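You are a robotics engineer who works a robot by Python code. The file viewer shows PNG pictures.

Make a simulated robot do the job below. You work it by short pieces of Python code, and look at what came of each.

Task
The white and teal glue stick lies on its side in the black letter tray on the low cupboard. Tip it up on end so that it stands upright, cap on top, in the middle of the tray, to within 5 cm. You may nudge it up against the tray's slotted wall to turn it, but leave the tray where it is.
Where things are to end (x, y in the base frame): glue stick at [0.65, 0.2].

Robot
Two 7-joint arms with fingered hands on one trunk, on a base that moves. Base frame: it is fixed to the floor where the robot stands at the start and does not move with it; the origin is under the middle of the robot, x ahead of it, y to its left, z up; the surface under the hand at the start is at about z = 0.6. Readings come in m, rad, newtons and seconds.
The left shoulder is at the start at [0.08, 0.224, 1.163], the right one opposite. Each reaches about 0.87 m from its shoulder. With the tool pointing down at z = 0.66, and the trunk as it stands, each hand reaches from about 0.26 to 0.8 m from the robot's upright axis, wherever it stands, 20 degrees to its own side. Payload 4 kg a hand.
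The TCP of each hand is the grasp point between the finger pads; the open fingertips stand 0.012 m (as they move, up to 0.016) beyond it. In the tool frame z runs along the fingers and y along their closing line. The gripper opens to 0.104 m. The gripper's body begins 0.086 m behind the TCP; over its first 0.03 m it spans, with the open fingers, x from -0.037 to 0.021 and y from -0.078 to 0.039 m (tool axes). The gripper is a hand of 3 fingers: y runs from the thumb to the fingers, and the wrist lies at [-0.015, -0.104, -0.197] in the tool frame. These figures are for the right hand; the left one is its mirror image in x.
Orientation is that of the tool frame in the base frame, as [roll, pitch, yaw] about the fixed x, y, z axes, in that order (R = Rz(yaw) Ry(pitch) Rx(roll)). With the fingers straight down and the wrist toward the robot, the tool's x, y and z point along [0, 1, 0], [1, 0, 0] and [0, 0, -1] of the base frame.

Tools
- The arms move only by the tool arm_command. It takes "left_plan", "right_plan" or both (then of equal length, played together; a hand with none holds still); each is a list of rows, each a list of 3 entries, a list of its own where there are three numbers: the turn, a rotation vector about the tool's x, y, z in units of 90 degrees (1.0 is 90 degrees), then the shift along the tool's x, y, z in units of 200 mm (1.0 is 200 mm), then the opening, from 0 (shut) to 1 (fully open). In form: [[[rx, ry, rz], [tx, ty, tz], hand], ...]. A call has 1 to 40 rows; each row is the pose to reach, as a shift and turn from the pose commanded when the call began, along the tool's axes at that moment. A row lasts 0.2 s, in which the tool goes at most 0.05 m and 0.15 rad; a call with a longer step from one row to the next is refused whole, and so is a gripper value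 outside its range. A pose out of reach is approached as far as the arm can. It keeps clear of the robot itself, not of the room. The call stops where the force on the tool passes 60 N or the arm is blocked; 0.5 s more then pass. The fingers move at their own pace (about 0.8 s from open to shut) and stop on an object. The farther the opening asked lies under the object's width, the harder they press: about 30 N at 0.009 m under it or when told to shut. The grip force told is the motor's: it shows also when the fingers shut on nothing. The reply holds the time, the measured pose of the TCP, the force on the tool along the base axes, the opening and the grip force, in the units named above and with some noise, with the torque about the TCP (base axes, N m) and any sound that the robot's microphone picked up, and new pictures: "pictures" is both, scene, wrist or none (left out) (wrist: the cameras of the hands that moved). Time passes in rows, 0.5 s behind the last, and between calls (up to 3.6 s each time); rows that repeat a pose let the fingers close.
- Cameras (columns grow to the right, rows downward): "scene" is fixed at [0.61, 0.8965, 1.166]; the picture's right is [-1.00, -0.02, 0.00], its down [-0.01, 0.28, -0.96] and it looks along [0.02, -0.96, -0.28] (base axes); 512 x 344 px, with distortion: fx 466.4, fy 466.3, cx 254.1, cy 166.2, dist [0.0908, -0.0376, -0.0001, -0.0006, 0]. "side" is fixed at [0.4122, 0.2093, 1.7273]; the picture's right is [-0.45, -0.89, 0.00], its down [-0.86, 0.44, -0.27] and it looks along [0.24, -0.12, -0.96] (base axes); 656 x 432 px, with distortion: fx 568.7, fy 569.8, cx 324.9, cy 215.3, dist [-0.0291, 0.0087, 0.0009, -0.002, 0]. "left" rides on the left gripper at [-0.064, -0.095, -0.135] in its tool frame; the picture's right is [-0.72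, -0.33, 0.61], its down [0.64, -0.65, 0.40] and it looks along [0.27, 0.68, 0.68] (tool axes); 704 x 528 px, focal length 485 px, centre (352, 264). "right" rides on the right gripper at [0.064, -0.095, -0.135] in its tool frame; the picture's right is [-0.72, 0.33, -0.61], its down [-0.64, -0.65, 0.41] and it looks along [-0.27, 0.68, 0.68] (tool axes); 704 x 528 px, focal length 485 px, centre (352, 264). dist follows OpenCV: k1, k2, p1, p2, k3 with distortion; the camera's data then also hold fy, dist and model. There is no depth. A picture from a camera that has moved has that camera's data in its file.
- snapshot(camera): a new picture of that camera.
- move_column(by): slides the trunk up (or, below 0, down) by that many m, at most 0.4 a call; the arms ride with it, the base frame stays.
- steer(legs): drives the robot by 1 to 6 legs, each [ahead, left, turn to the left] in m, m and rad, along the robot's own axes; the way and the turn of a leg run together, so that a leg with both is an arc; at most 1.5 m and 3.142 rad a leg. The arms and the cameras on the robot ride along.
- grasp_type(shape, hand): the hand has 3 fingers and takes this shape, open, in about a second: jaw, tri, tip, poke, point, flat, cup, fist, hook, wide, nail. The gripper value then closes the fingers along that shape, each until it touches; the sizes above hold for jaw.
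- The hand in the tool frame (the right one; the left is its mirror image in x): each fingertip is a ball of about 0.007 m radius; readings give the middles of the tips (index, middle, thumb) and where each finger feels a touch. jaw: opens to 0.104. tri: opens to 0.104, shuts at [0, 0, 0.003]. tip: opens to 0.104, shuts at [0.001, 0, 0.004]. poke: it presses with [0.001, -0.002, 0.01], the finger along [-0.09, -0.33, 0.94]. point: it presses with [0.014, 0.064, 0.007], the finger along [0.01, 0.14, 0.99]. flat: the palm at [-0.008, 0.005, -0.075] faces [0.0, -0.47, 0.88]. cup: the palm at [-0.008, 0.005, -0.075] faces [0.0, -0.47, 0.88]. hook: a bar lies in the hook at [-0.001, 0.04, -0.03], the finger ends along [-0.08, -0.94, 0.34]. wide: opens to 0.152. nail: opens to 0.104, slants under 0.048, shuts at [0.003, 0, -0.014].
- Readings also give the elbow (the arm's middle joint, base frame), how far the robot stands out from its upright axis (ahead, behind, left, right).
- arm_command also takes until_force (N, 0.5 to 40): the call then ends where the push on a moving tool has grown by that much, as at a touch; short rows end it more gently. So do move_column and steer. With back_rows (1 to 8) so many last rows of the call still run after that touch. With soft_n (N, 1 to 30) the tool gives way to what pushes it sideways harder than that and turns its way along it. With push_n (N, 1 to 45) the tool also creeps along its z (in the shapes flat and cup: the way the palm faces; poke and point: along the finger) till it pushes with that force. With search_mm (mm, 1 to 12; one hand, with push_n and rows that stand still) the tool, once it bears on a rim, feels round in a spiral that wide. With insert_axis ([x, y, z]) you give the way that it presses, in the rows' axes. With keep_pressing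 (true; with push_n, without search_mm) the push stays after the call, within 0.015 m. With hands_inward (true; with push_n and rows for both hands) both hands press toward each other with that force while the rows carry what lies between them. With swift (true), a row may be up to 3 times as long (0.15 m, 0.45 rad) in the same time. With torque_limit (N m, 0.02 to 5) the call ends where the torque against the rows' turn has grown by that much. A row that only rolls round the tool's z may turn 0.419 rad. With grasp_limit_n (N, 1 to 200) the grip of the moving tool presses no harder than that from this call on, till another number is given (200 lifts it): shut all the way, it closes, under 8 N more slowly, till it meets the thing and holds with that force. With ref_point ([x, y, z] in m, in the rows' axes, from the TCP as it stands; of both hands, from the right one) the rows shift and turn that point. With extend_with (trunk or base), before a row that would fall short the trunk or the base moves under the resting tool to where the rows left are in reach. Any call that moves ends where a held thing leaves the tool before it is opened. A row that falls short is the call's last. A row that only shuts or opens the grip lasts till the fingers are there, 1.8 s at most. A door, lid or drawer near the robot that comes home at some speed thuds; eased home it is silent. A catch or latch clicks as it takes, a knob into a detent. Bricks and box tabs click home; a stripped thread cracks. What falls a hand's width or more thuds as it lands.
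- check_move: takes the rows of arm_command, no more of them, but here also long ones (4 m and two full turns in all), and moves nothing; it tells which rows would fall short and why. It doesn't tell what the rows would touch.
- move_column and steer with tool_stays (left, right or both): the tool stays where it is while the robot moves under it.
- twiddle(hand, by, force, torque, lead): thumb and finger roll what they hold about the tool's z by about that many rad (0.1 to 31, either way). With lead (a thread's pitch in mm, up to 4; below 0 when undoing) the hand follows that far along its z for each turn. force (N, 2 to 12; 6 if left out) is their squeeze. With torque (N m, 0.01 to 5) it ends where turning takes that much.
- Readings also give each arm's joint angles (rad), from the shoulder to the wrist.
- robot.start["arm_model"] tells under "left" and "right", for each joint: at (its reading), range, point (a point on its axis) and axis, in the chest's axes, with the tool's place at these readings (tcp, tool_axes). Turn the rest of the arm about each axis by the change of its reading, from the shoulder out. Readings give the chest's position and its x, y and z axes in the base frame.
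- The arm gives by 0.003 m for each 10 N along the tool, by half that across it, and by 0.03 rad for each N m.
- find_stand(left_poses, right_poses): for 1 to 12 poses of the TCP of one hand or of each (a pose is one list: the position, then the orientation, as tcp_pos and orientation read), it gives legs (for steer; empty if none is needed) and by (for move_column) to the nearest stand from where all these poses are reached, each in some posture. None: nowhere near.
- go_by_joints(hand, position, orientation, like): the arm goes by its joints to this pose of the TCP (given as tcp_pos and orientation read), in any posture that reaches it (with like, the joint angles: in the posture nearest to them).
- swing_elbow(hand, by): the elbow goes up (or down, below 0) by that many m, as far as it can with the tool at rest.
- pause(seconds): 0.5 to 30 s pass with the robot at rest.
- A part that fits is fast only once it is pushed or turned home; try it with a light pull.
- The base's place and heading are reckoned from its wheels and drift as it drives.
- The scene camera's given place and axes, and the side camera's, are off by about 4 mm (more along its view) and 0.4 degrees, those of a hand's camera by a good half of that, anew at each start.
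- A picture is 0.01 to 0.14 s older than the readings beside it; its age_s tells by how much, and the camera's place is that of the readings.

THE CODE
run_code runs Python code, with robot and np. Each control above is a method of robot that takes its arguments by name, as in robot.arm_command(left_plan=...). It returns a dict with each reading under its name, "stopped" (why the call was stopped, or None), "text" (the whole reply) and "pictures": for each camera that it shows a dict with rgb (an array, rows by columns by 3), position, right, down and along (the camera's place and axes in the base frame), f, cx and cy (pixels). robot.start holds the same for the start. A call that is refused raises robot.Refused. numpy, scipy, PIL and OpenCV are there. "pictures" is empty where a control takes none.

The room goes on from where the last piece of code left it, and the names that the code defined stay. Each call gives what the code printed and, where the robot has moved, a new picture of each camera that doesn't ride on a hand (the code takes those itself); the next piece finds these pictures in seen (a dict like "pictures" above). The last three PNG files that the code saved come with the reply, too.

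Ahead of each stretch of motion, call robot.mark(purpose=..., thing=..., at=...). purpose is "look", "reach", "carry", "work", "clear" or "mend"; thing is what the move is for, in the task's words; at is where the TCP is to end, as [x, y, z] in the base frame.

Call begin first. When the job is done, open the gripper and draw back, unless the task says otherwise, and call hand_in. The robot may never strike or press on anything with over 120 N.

Request:
begin()

```text
The code runs in /workdir/runs/start0.
time: 0.0
left_tcp_pos: [0.5131, 0.325, 1.0649]
left_orientation: [-3.14, 0.0, 1.572]
left_wrist_force: [-0.2, -0.4, -0.5]
left_torque: [0.01, 0.0, -0.01]
left_width: 0.1035
left_gripper_force: 0.0
left_shape: jaw
left_fingertips: [[-0.006, 0.0586, 0.0034], [0.011, 0.0585, 0.0042], [0.0006, -0.0596, 0.0017]]
left_joint angles: [0.513, 1.08, 0.082, 2.142, 1.059, -1.784, 0.597]
left_elbow: [0.2148, 0.4945, 1.0551]
right_tcp_pos: [0.5086, -0.0383, 1.1302]
right_orientation: [-3.14, 0.003, 1.571]
right_wrist_force: [-0.6, 0.1, -0.4]
right_torque: [0.01, 0.01, -0.01]
right_width: 0.1037
right_gripper_force: 0.0
right_shape: jaw
right_fingertips: [[0.0064, 0.058, 0.0023], [-0.0108, 0.0595, 0.0042], [0.0004, -0.059, 0.0019]]
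right_joint angles: [1.546, 0.869, -0.913, 2.056, 1.222, -1.789, 1.408]
right_elbow: [0.3753, -0.3644, 1.2339]
trunk travel left (down, up): [-0.575, 0.365]
robot x, y, heading: [-0.0009, -0.0008, 0.002]
stands out: [0.589, 0.304, 0.577, 0.429]
chest position: [0.0032, 0.0015, 1.1594]
chest axes: [[1.0, 0.0, -0.0025], [0.0, 1.0, -0.0011], [0.0025, 0.0011, 1.0]]
at 0 s; pictures: scene, side
```

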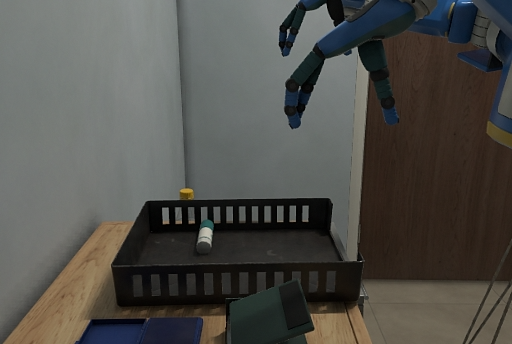

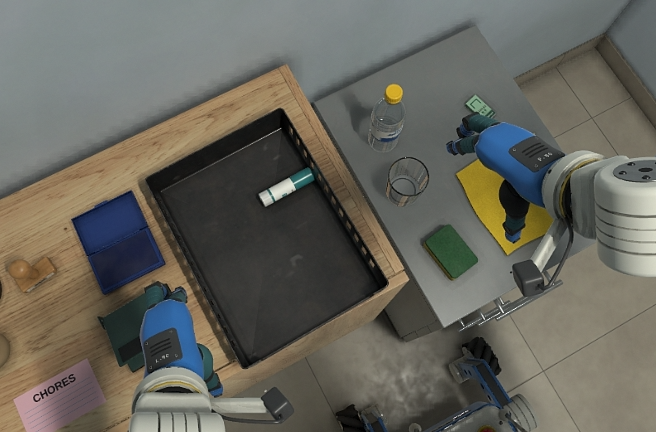

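```python
from PIL import Image
import cv2, json
print(robot.start.keys())
for k,v in robot.start.items():
    if k not in('pictures','text'): print(k,v)
P=robot.start['pictures']
for c,p in P.items():
    print(c,{k:v for k,v in p.items() if k!='rgb'})
def crop(p,box,s,name):
    im=Image.fromarray(p['rgb']).crop(box); im=im.resize((im.width*s,im.height*s),Image.BICUBIC); im.save(name)
crop(P['side'],(130,80,420,380),4,'a.png')
crop(P['scene'],(90,170,380,344),4,'b.png')
crop(P['side'],(240,150,340,220),10,'c.png')
```

```text
dict_keys(['stopped', 'text', 'time', 'left_tcp_pos', 'left_orientation', 'left_wrist_force', 'left_torque', 'left_width', 'left_gripper_force', 'left_shape', 'left_fingertips', 'left_joint angles', 'left_elbow', 'right_tcp_pos', 'right_orientation', 'right_wrist_force', 'right_torque', 'right_width', 'right_gripper_force', 'right_shape', 'right_fingertips', 'right_joint angles', 'right_elbow', 'trunk travel left (down, up)', 'robot x, y, heading', 'stands out', 'chest position', 'chest axes', 'pictures', 'arm_model'])
stopped None
time 0.0
left_tcp_pos [0.5131, 0.325, 1.0649]
left_orientation [-3.14, 0.0, 1.572]
left_wrist_force [-0.2, -0.4, -0.5]
left_torque [0.01, 0.0, -0.01]
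left_width 0.1035
left_gripper_force 0.0
left_shape jaw
left_fingertips [[-0.006, 0.0586, 0.0034], [0.011, 0.0585, 0.0042], [0.0006, -0.0596, 0.0017]]
left_joint angles [0.513, 1.08, 0.082, 2.142, 1.059, -1.784, 0.597]
left_elbow [0.2148, 0.4945, 1.0551]
right_tcp_pos [0.5086, -0.0383, 1.1302]
right_orientation [-3.14, 0.003, 1.571]
right_wrist_force [-0.6, 0.1, -0.4]
right_torque [0.01, 0.01, -0.01]
right_width 0.1037
right_gripper_force 0.0
right_shape jaw
right_fingertips [[0.0064, 0.058, 0.0023], [-0.0108, 0.0595, 0.0042], [0.0004, -0.059, 0.0019]]
right_joint angles [1.546, 0.869, -0.913, 2.056, 1.222, -1.789, 1.408]
right_elbow [0.3753, -0.3644, 1.2339]
trunk travel left (down, up) [-0.575, 0.365]
robot x, y, heading [-0.0009, -0.0008, 0.002]
stands out [0.589, 0.304, 0.577, 0.429]
chest position [0.0032, 0.0015, 1.1594]
chest axes [[1.0, 0.0, -0.0025], [0.0, 1.0, -0.0011], [0.0025, 0.0011, 1.0]]
arm_model {'left': {'at': [0.51348, 1.07966, 0.08186, 2.14169, 1.05889, -1.78355, 0.59708], 'range': [[-1.15192, 2.96706], [-0.40143, 2.56563], [-2.56563, 2.56563], [0.03491, 2.51327], [-2.86234, 2.86234], [-2.00713, 2.00713], [-3.00197, 3.00197]], 'point': [[0.0671, 0.1538, 0.0012], [0.0773, 0.223, 0.0038], [0.1109, 0.3051, -0.0328], [0.2145, 0.4935, -0.1024], [0.2898, 0.457, -0.0362], [0.4022, 0.3374, 0.1067], [0.4354, 0.3374, 0.0628]], 'axis': [[0.0007, -0.955, -0.2965], [0.8699, -0.1457, 0.4712], [-0.3502, -0.8551, 0.3822], [0.4173, -0.5078, -0.7537], [-0.5163, 0.55, -0.6564], [-0.4476, -0.8268, -0.3407], [-0.6046, -0.0009, 0.7965]], 'slides': [False, False, False, False, False, False, False], 'tcp': [0.5073, 0.3225, -0.0902], 'tool_axes': [[-0.0002, 1.0, 0.001], [1.0, 0.0002, 0.0035], [0.0035, 0.001, -1.0]]}, 'right': {'at': [1.54619, 0.86848, -0.91333, 2.0567, 1.22086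, -1.78844, 1.40778], 'range': [[-1.15192, 2.96706], [-0.40143, 2.56563], [-2.56563, 2.56563], [0.03491, 2.51327], [-2.86234, 2.86234], [-2.00713, 2.00713], [-3.00197, 3.00197]], 'point': [[0.0671, -0.1562, 0.0009], [0.0878, -0.2203, 0.0201], [0.1686, -0.2703, 0.0336], [0.3704, -0.3625, 0.0765], [0.3985, -0.2662, 0.1131], [0.3976, -0.0567, 0.1716], [0.4309, -0.0566, 0.1278]], 'axis': [[-0.0007, -0.9557, 0.2945], [-0.0223, -0.2944, -0.9554], [0.8421, -0.5206, 0.1408], [-0.3117, -0.2567, 0.9149], [-0.0041, 0.9632, 0.2689], [0.7858, -0.1633, 0.5966], [0.6048, 0.0006, -0.7964]], 'slides': [False, False, False, False, False, False, False], 'tcp': [0.5028, -0.0414, -0.0252], 'tool_axes': [[0.0004, 1.0, 0.0011], [1.0, -0.0004, 0.0037], [0.0037, 0.0011, -1.0]]}}
scene {'position': array([0.61  , 0.8965, 1.166 ]), 'right': array([-0.9998, -0.0207,  0.    ]), 'down': array([-0.0058,  0.2802, -0.9599]), 'along': array([ 0.0199, -0.9597, -0.2802]), 'f': 466.4, 'cx': 254.1, 'cy': 166.2, 'fy': 466.3, 'dist': array([ 0.0908, -0.0376, -0.0001, -0.0006,  0.    ]), 'model': 'radial', 'age_s': 0.097}
right {'position': array([0.4146, 0.0263, 1.2648]), 'right': array([ 0.3276, -0.7185,  0.6135]), 'down': array([-0.653 , -0.6416, -0.4026]), 'along': array([ 0.6828, -0.2688, -0.6793]), 'f': 485.4, 'cx': 352.0, 'cy': 264.0, 'age_s': 0.083}
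left {'position': array([0.419 , 0.2612, 1.2002]), 'right': array([-0.3277, -0.7198, -0.6119]), 'down': array([-0.6529,  0.6406, -0.4039]), 'along': array([ 0.6827,  0.2672, -0.68  ]), 'f': 485.4, 'cx': 352.0, 'cy': 264.0, 'age_s': 0.098}
side {'position': array([0.4122, 0.2093, 1.7273]), 'right': array([-0.4527, -0.8917,  0.    ]), 'down': array([-0.8598,  0.4365, -0.265 ]), 'along': array([ 0.2363, -0.1199, -0.9643]), 'f': 568.7, 'cx': 324.9, 'cy': 215.3, 'fy': 569.8, 'dist': array([-0.0291,  0.0087,  0.0009, -0.002 ,  0.    ]), 'model': 'radial', 'age_s': 0.092}
at 0 s; pictures: a.png, b.png, c.png
```

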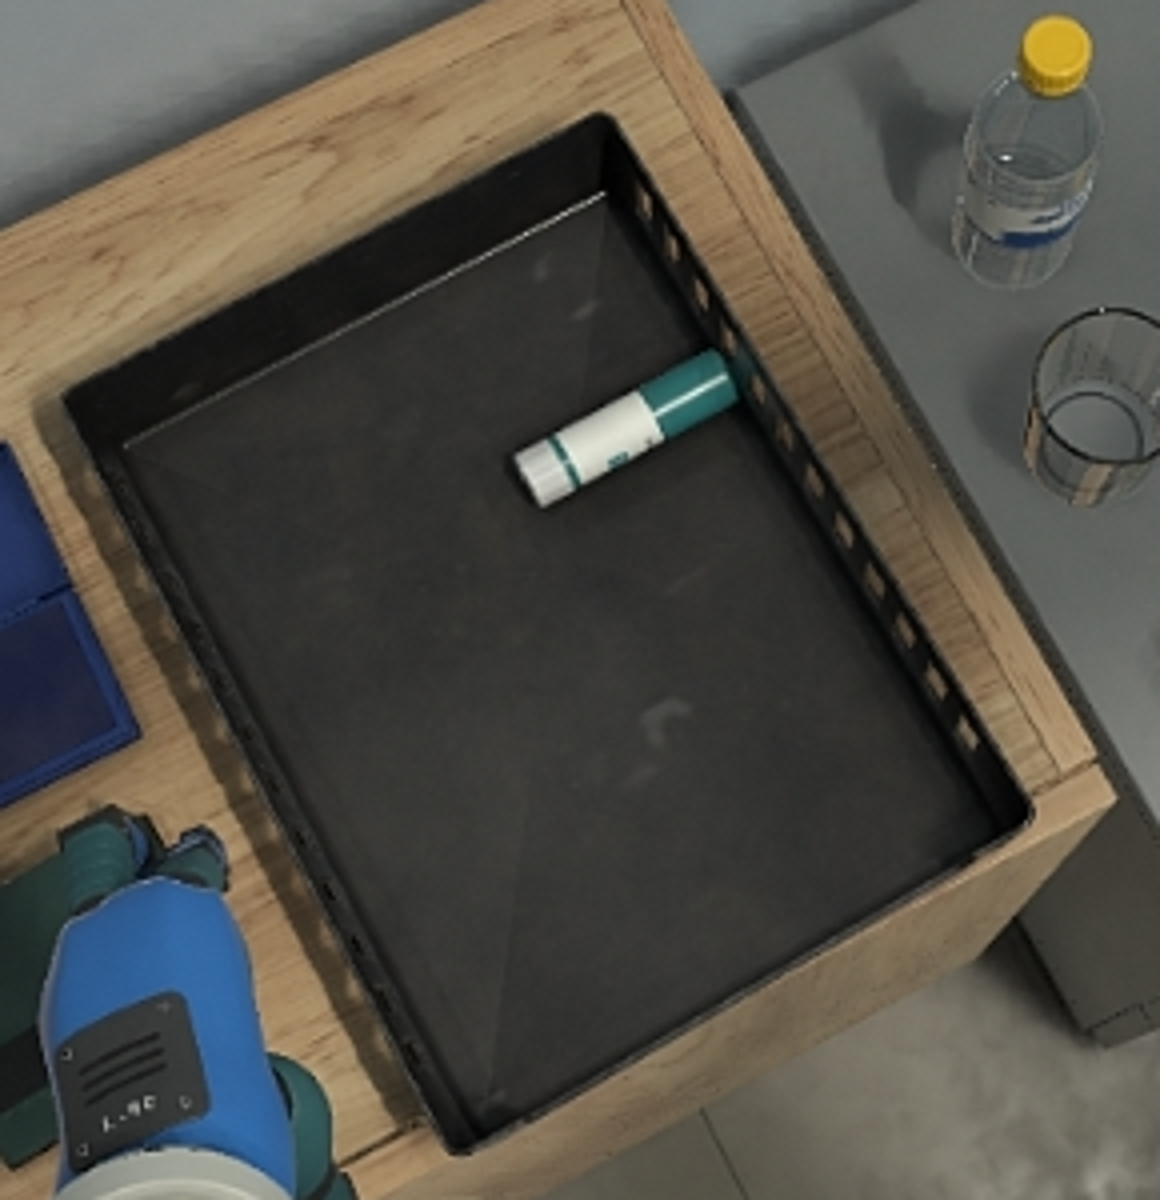

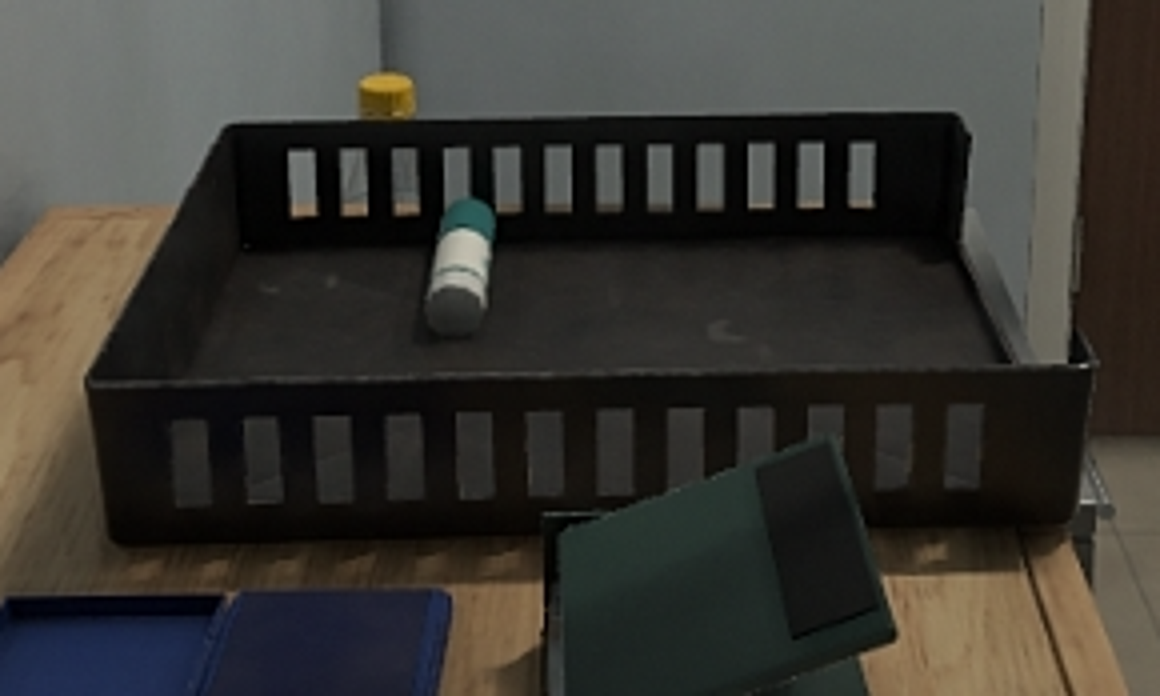

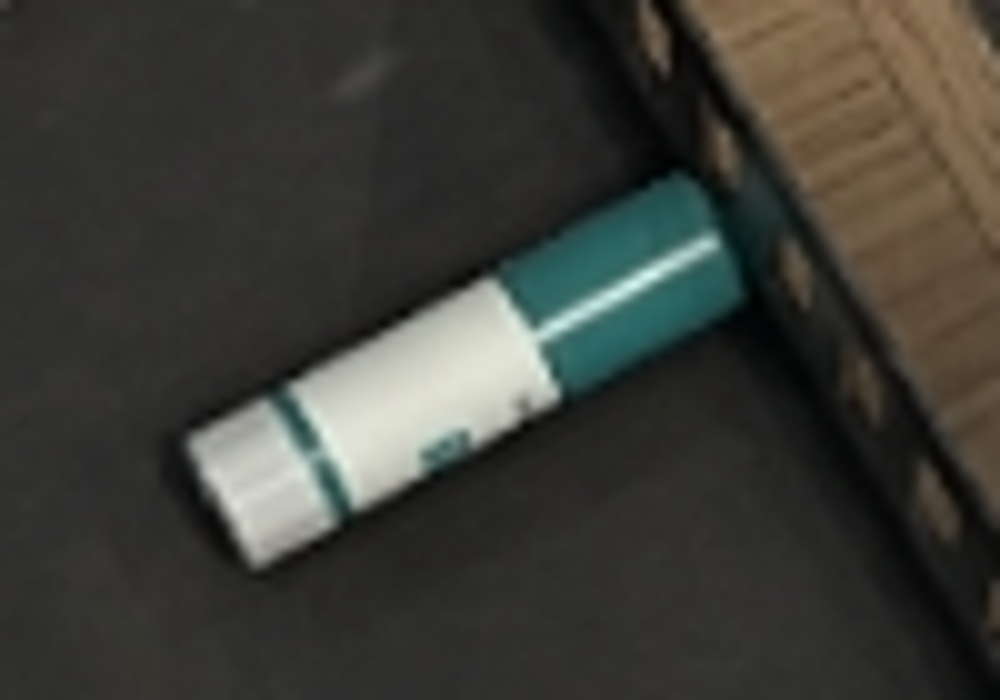

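```python
def ray(p,uv):
    K=np.array([[p['f'],0,p['cx']],[0,p.get('fy',p['f']),p['cy']],[0,0,1.]])
    d=p.get('dist',np.zeros(5))
    n=cv2.undistortPoints(np.array([[uv]],float),K,np.array(d,float))[0,0]
    v=n[0]*np.array(p['right'])+n[1]*np.array(p['down'])+np.array(p['along'])
    return np.array(p['position']),v/np.linalg.norm(v)
def proj(p,X):
    X=np.atleast_2d(X).astype(float)
    K=np.array([[p['f'],0,p['cx']],[0,p.get('fy',p['f']),p['cy']],[0,0,1.]])
    R=np.array([p['right'],p['down'],p['along']])
    Y=(X-p['position'])@R.T
    return cv2.projectPoints(Y,np.zeros(3),np.zeros(3),K,np.array(p.get('dist',np.zeros(5)),float))[0][:,0]
def tri(obs):
    A=np.zeros((3,3));b=np.zeros(3);rs=[]
    for p,uv in obs:
        o,v=ray(p,uv);M=np.eye(3)-np.outer(v,v);A+=M;b+=M@o;rs.append((o,M))
    X=np.linalg.solve(A,b)
    return X,[round(float(np.linalg.norm(M@(X-o))),4) for o,M in rs]
def onz(p,uv,z):
    o,v=ray(p,uv);return o+v*(z-o[2])/v[2]
np.set_printoptions(precision=4,suppress=True)
S,C=P['side'],P['scene']
sa=lambda x,y:(130+x/4-.5,80+y/4-.5)
sb=lambda x,y:(90+x/4-.5,170+y/4-.5)
sc=lambda x,y:(240+x/10-.5,150+y/10-.5)
print('rim far right',tri([(S,sa(608,115)),(C,sb(228,126))]))
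print('rim far left',tri([(S,sa(66,398)),(C,sb(88,381))]))
print('rim near right',tri([(S,sa(1033,815)),(C,sb(962,115))]))
print('rim near left',tri([(S,sa(455,1153)),(C,sb(1095,366))]))
print('floor far right',tri([(S,sa(605,193)),(C,sb(246,246))]))
print('base end',tri([(S,sc(220,505)),(C,sb(456,311))]))
print('cap end',tri([(S,sc(715,232)),(C,sb(470,220))]))
print('bottle',tri([(S,sa(1057,45)),(C,sb(388,82))]))
crop(C,(180,205,235,265),16,'a.png')
Image.fromarray(P['left']['rgb']).save('b.png');Image.fromarray(P['right']['rgb']).save('c.png')
```

```text
rim far right (array([0.8252, 0.0821, 0.8589]), [0.0019, 0.0019])
rim far left (array([0.8108, 0.3312, 0.8616]), [0.002, 0.002])
rim near right (array([0.4845, 0.0646, 0.8611]), [0.0004, 0.0004])
rim near left (array([0.4722, 0.3137, 0.8618]), [0.0007, 0.0007])
floor far right (array([0.8181, 0.0914, 0.8028]), [0.0017, 0.0017])
base end (array([0.7093, 0.1785, 0.813 ]), [0.0011, 0.0011])
cap end (array([0.7149, 0.0827, 0.813 ]), [0.0009, 0.0009])
bottle (array([ 0.7863, -0.1181,  0.8116]), [0.0004, 0.0004])
at 0 s; pictures: a.png, b.png, c.png
```

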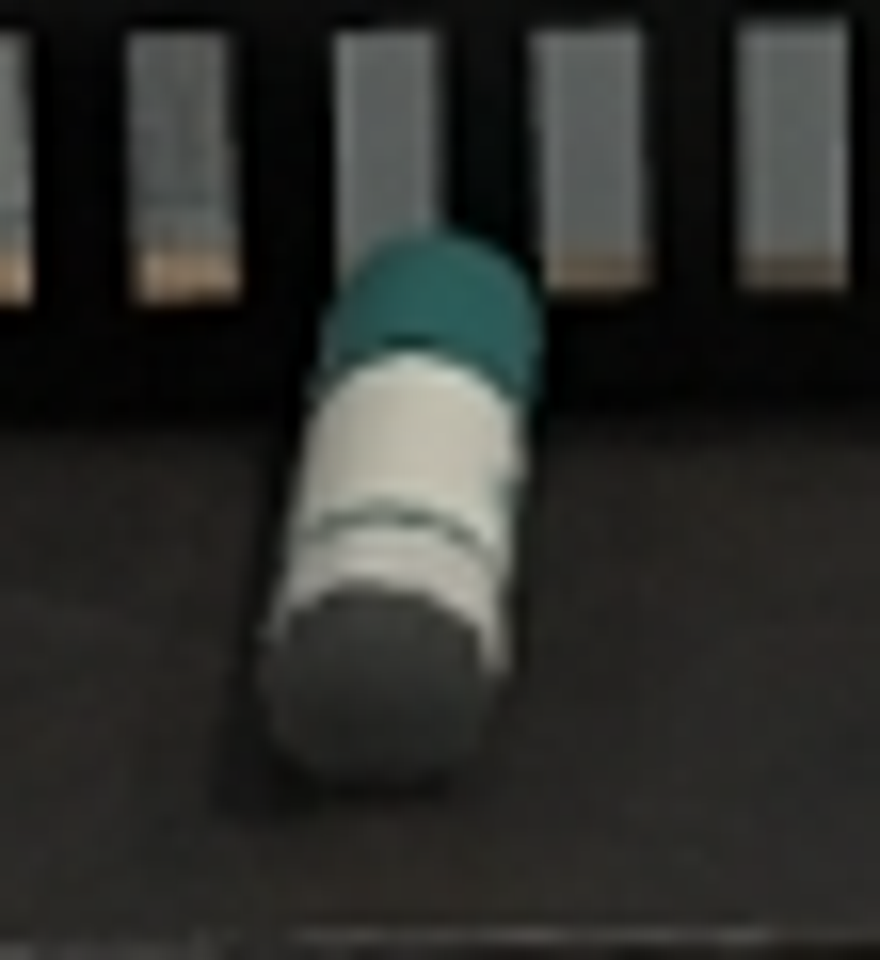

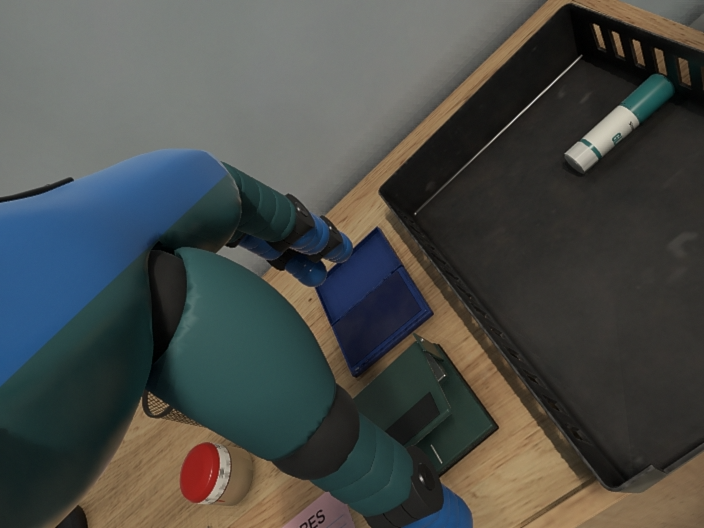

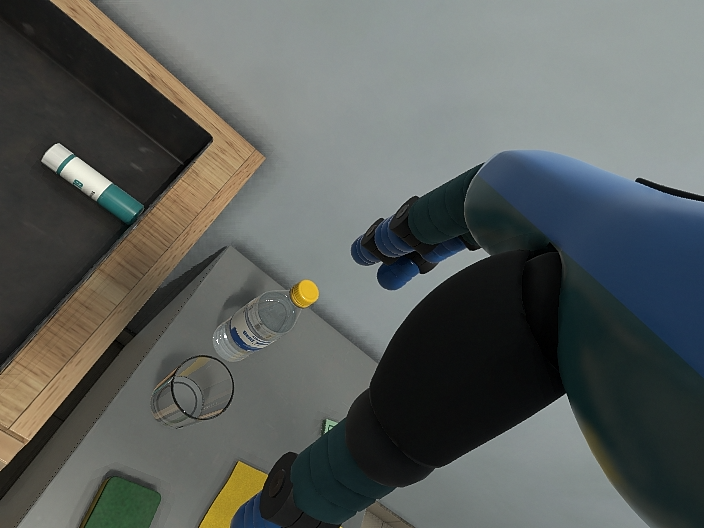

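```python
L0,R0=P['left'],P['right']
crop(L0,(550,55,690,185),8,'a.png')
crop(R0,(25,125,165,245),8,'b.png')
crop(C,(300,185,400,325),8,'c.png')
```

```text
at 0 s; pictures: a.png, b.png, c.png
```

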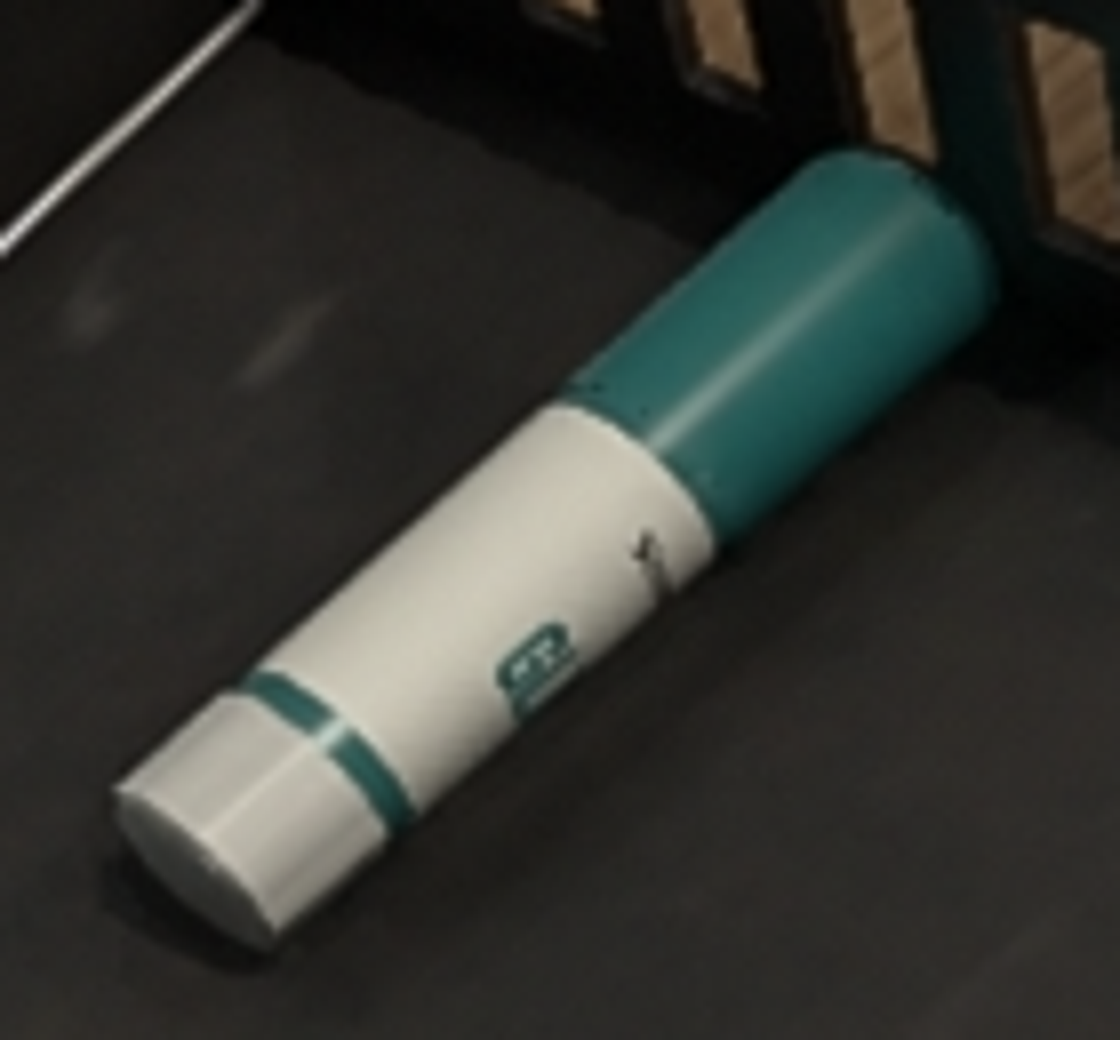

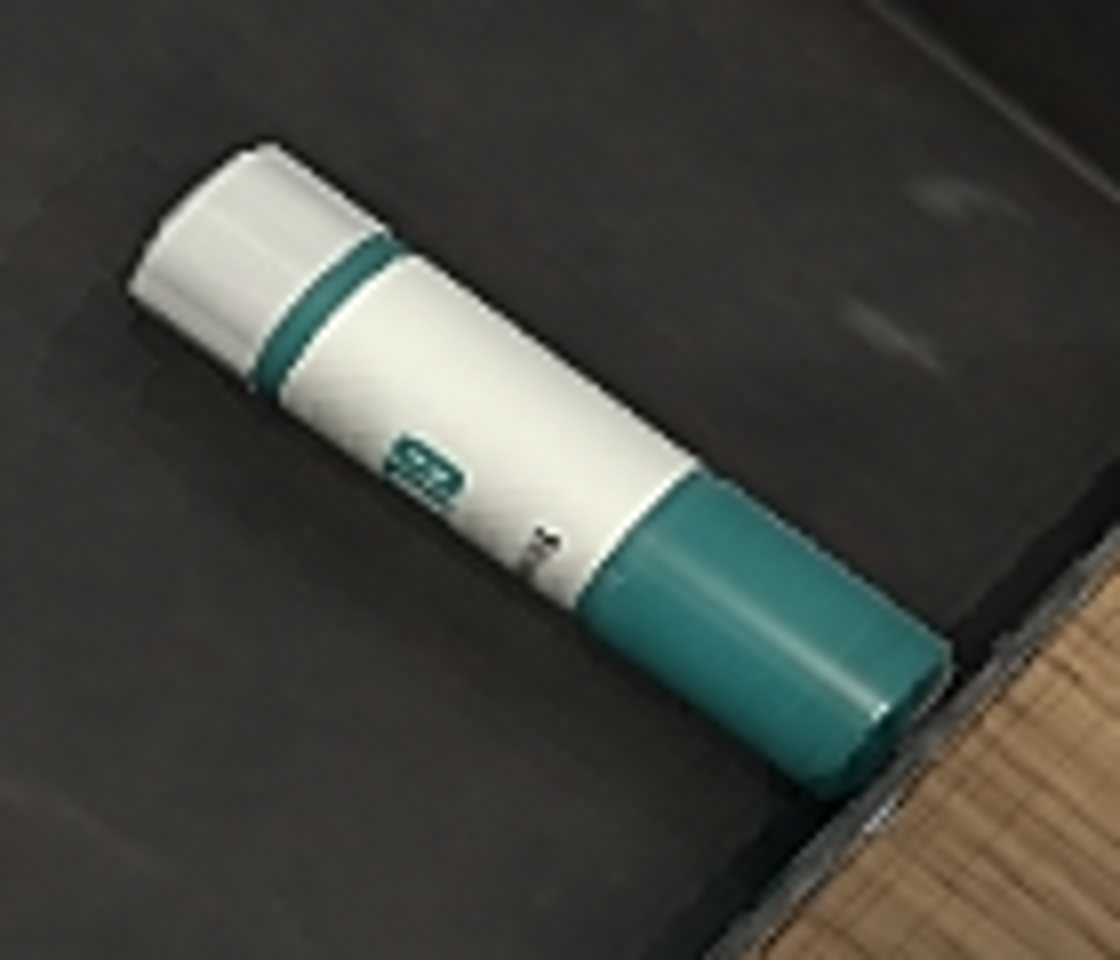

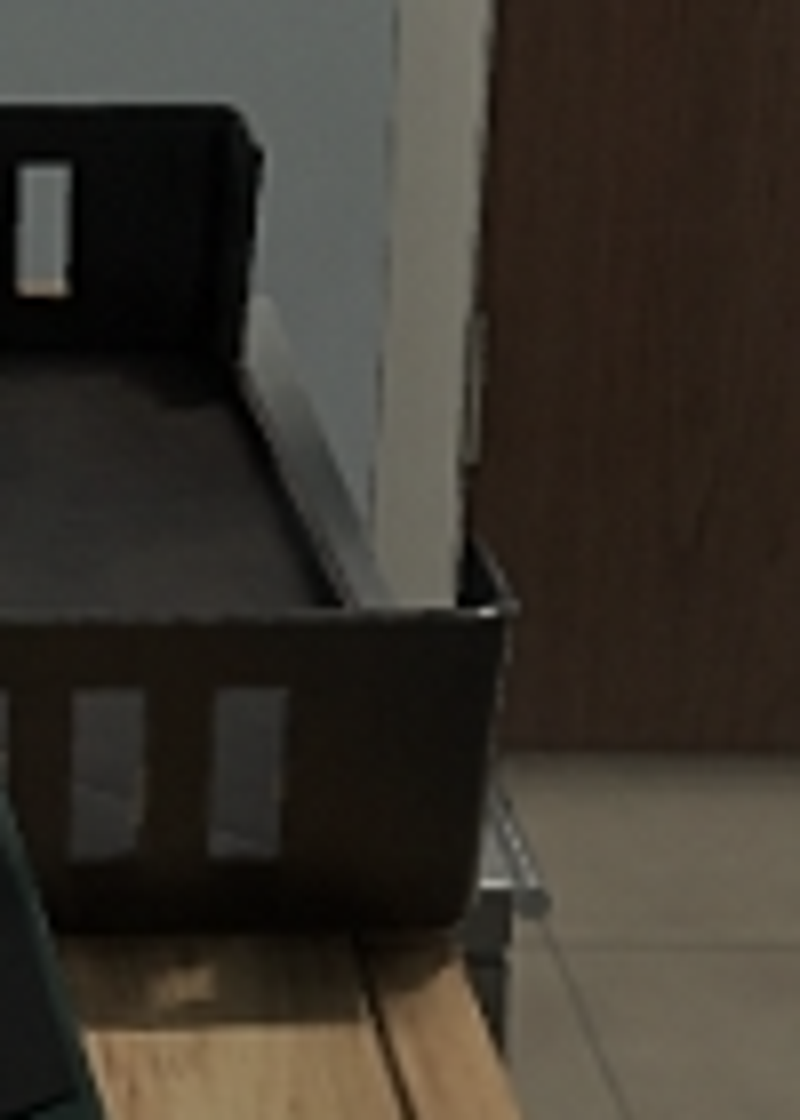

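```python
la=lambda x,y:(550+x/8-.5,55+y/8-.5)
ra=lambda x,y:(25+x/8-.5,125+y/8-.5)
c2=lambda x,y:(180+x/16-.5,205+y/16-.5)
obsB=[(L0,la(195,870)),(R0,ra(200,216)),(S,sc(220,505)),(C,c2(380,682))]
obsJ=[(L0,la(633,477)),(R0,ra(640,540)),(S,sc(528,338))]
obsT=[(L0,la(910,228)),(R0,ra(890,722)),(S,sc(715,235)),(C,c2(437,335))]
for o in (obsB,obsJ,obsT): print(tri(o),tri(o[:2]))
# diameters
X=tri(obsJ)[0]
for p,a,b in ((L0,la(548,405),la(716,552)),(R0,ra(698,465),ra(576,612)),(S,sc(492,277),sc(562,400))):
    o,v=ray(p,a);o,w=ray(p,b);print('dia',np.arccos(v@w)*np.linalg.norm(X-o))
# lip height
c3=lambda x,y:(300+x/8-.5,185+y/8-.5)
def ony(p,uv,y):
    o,v=ray(p,uv);return o+v*(y-o[1])/v[1]
for y in (0.085,0.095,0.105): print('lip',ony(C,c3(262,297),y),'return top',ony(C,c3(262,150),y),'floor',ony(C,c3(238,372),y))
print('left return',[ony(C,c3(470,538),y) for y in (0.28,0.29)])
print('cupboard top under left wall',ony(C,c3(300,930),0.315))
print('floor corner', tri([(S,sa(605,193)),(C,sb(246,246)),(L0,(582,56))]), tri([(S,sa(125,447)),(L0,(414,214))]))
print('punch top',tri([(C,sb(828,437)),(L0,(453,412))]))

from scipy.spatial.transform import Rotation as Rot, Slerp
R_down=np.array([[0,1,0],[1,0,0],[0,0,-1.]]).T
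def Rtool(tilt,yaw): return Rot.from_euler('z',yaw,degrees=True).as_matrix()@Rot.from_euler('x',tilt,degrees=True).as_matrix()@R_down
def pose(r,h='left'): return np.array(r[h+'_tcp_pos']),Rot.from_euler('xyz',r[h+'_orientation']).as_matrix()
def row(base,p,R,g):
    p0,R0_=base
    return [list(map(float,Rot.from_matrix(R0_.T@R).as_rotvec()/(np.pi/2))),list(map(float,R0_.T@(np.array(p)-p0)/0.2)),float(g)]
cmd=pose(robot.start)
for yaw in (30,45,60):
    rows=[row(cmd,[0.711,0.11,0.88],Rtool(25,3.3),.5),row(cmd,[0.711,0.136,0.816],Rtool(25,3.3),.5),row(cmd,[0.70,0.16,0.89],Rtool(10,3.3),.5),row(cmd,[0.66,0.19,0.89],Rtool(-40,yaw*.7),.5),row(cmd,[0.65,0.2,0.842],Rtool(-65,yaw),.5)]
    print(yaw,robot.check_move(left_plan=rows)['text'])
```

```text
(array([0.7096, 0.178 , 0.8145]), [0.0037, 0.0019, 0.0019, 0.0015]) (array([0.7053, 0.177 , 0.8217]), [0.0021, 0.0021])
(array([0.7086, 0.1191, 0.8213]), [0.0022, 0.0023, 0.0011]) (array([0.7085, 0.1185, 0.8215]), [0.0022, 0.0022])
(array([0.7152, 0.0828, 0.8132]), [0.0042, 0.002, 0.0018, 0.0018]) (array([0.7105, 0.0834, 0.8214]), [0.0022, 0.0022])
dia 0.023571834232280157
dia 0.02304616131166788
dia 0.023653889835669472
lip [0.4811 0.085  0.8223] return top [0.4827 0.085  0.8588] floor [0.4858 0.085  0.8033]
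lip [0.4827 0.095  0.8265] return top [0.4842 0.095  0.8625] floor [0.4874 0.095  0.8078]
lip [0.4842 0.105  0.8308] return top [0.4858 0.105  0.8663] floor [0.4889 0.105  0.8122]
left return [array([0.473 , 0.28  , 0.8588]), array([0.4752, 0.29  , 0.8638])]
cupboard top under left wall [0.5061 0.315  0.8009]
floor corner (array([0.8185, 0.0902, 0.8035]), [0.0026, 0.0015, 0.0024]) (array([0.7974, 0.3213, 0.8174]), [0.0017, 0.0017])
punch top (array([0.5678, 0.3731, 0.8671]), [0.0001, 0.0001])
30 every row is in reach
left fingertips at the last pose, as now bent (base frame): [[0.701, 0.223, 0.848], [0.699, 0.229, 0.832], [0.598, 0.167, 0.843]]
45 every row is in reach
left fingertips at the last pose, as now bent (base frame): [[0.693, 0.236, 0.848], [0.69, 0.241, 0.832], [0.608, 0.156, 0.843]]
60 every row is in reach
left fingertips at the last pose, as now bent (base frame): [[0.682, 0.246, 0.848], [0.677, 0.25, 0.832], [0.62, 0.147, 0.843]]
at 0 s; pictures: scene, side
```

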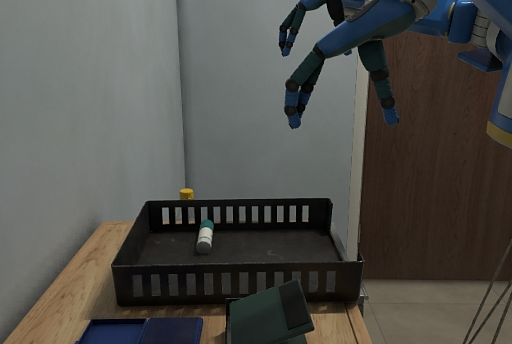

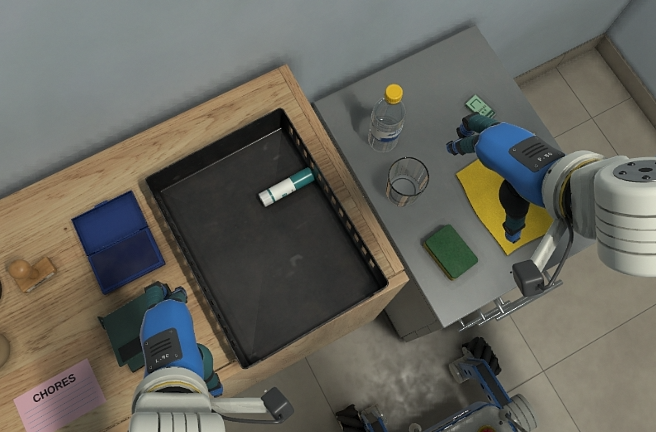

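```python
def ease(n):
    t=np.arange(1,n+1)/n
    return 0.35*t+0.65*(0.5-0.5*np.cos(np.pi*t))
def line(base,p1,R1,g0,g1,n):
    p0,Ra=base; sl=Slerp([0,1],Rot.from_matrix([Ra,R1]))
    return [(p0+(np.array(p1)-p0)*s,sl(min(s,1)).as_matrix(),g0+(g1-g0)*s) for s in ease(n)]
def go(ps,**kw):
    global cmd,last
    r=robot.arm_command(left_plan=[row(cmd,*q) for q in ps],**kw)
    cmd=(np.array(ps[-1][0]),ps[-1][1]) if r['stopped'] is None else pose(r)
    last=r
    print('\n'.join(l for l in r['text'].split('\n') if not l.startswith('right')))
    return r
Rg=Rtool(25,3.3)
pre=np.array([0.711,0.138,0.885])
robot.mark(purpose='reach',thing='glue stick',at=[0.711,0.136,0.817])
r=go(line(cmd,pre,Rg,1,0.5,11),pictures='wrist')
L1=r['pictures']['left']
Image.fromarray(L1['rgb']).save('a.png')
print(proj(L1,[[0.7096,0.178,0.8145],[0.7152,0.0828,0.8132]]))
```

```text
time: 2.8
left_tcp_pos: [0.71, 0.1368, 0.8865]
left_orientation: [-3.137, -0.442, 1.624]
left_wrist_force: [-0.1, -0.5, -0.2]
left_torque: [-0.03, 0.02, -0.01]
left_width: 0.0518
left_gripper_force: 0.0
left_shape: jaw
left_fingertips: [[-0.006, 0.0332, 0.0041], [0.0104, 0.0331, 0.0035], [0.0001, -0.0334, 0.0034]]
left_joint angles: [1.065, 0.438, -0.859, 1.26, 0.309, -1.567, 0.705]
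left_elbow: [0.3783, 0.2851, 1.046]
left joints allow a turn about the tool's z of: [1.571, -1.047]
trunk travel left (down, up): [-0.575, 0.365]
robot x, y, heading: [-0.0009, -0.0008, 0.002]
stands out: [0.778, 0.304, 0.363, 0.43]
chest position: [0.0026, 0.0011, 1.1592]
chest axes: [[1.0, 0.0, -0.0031], [0.0, 1.0, 0.0002], [0.0031, -0.0002, 1.0]]
[[461.771  412.3396]
 [592.3537 262.9392]]
at 3 s; pictures: scene, side, a.png
```

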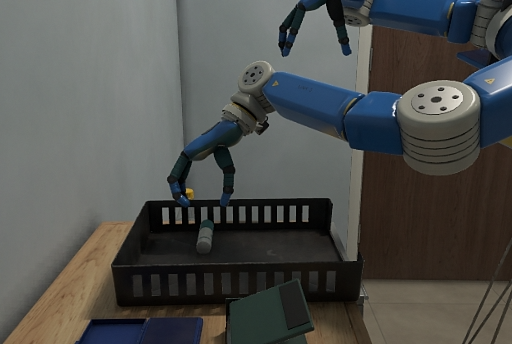

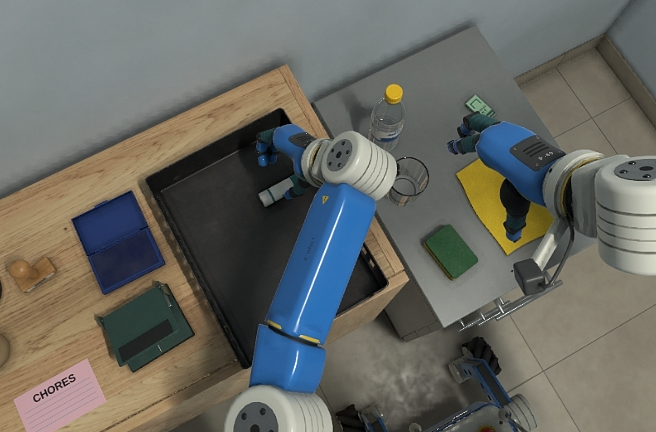

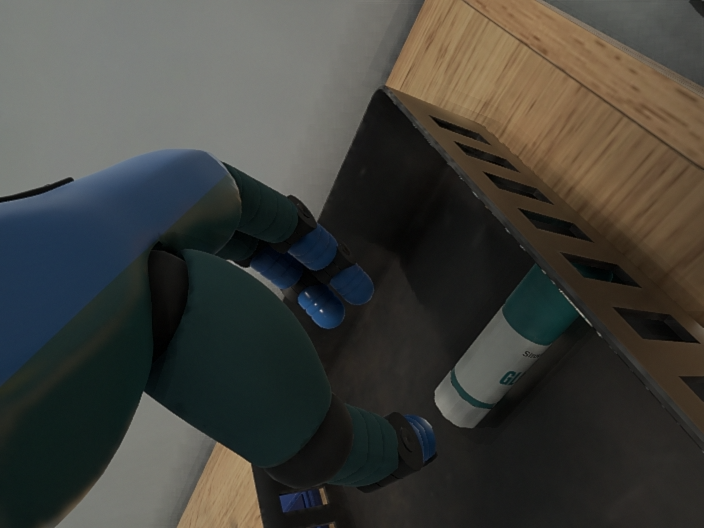

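```python
def overlay(p,box,s,name,curves=(),pts=(),gain=1.6):
    im=np.array(Image.fromarray(p['rgb']).crop(box).resize(((box[2]-box[0])*s,(box[3]-box[1])*s),Image.BICUBIC))
    im=np.clip(im*gain,0,255).astype(np.uint8)
    f=lambda uv:np.round((np.array(uv)+.5-box[:2])*s).astype(np.int32)
    for c in curves: cv2.polylines(im,[f(proj(p,c))],False,(255,60,60),1,cv2.LINE_AA)
    for q in pts: cv2.circle(im,tuple(int(v) for v in f(proj(p,q)[0])),4,(255,255,0),-1)
    Image.fromarray(im).save(name)
def circ(c,a,r):
    a=a/np.linalg.norm(a);u=np.cross(a,[1,0.01,0]);u/=np.linalg.norm(u);v=np.cross(a,u)
    t=np.linspace(0,2*np.pi,60);return c+r*(np.outer(np.cos(t),u)+np.outer(np.sin(t),v))
def stick(B,a,r=0.012): 
    a=a/np.linalg.norm(a);return [circ(B+a*s,a,r) for s in (0,0.059,0.095)]
B=np.array([0.7096,0.178,0.8145]);T=np.array([0.7152,0.0828,0.8145])
p,R=pose(r);tips=[p+R@np.array(t) for t in r['left_fingertips']]
overlay(L1,(280,220,620,480),4,'a.png',stick(B,T-B),tips)
overlay(seen['scene'],(150,130,270,270),8,'b.png',stick(B,T-B),tips)
overlay(seen['side'],(230,110,340,220),8,'c.png',stick(B,T-B),tips)
```

```text
at 3 s; pictures: a.png, b.png, c.png
```

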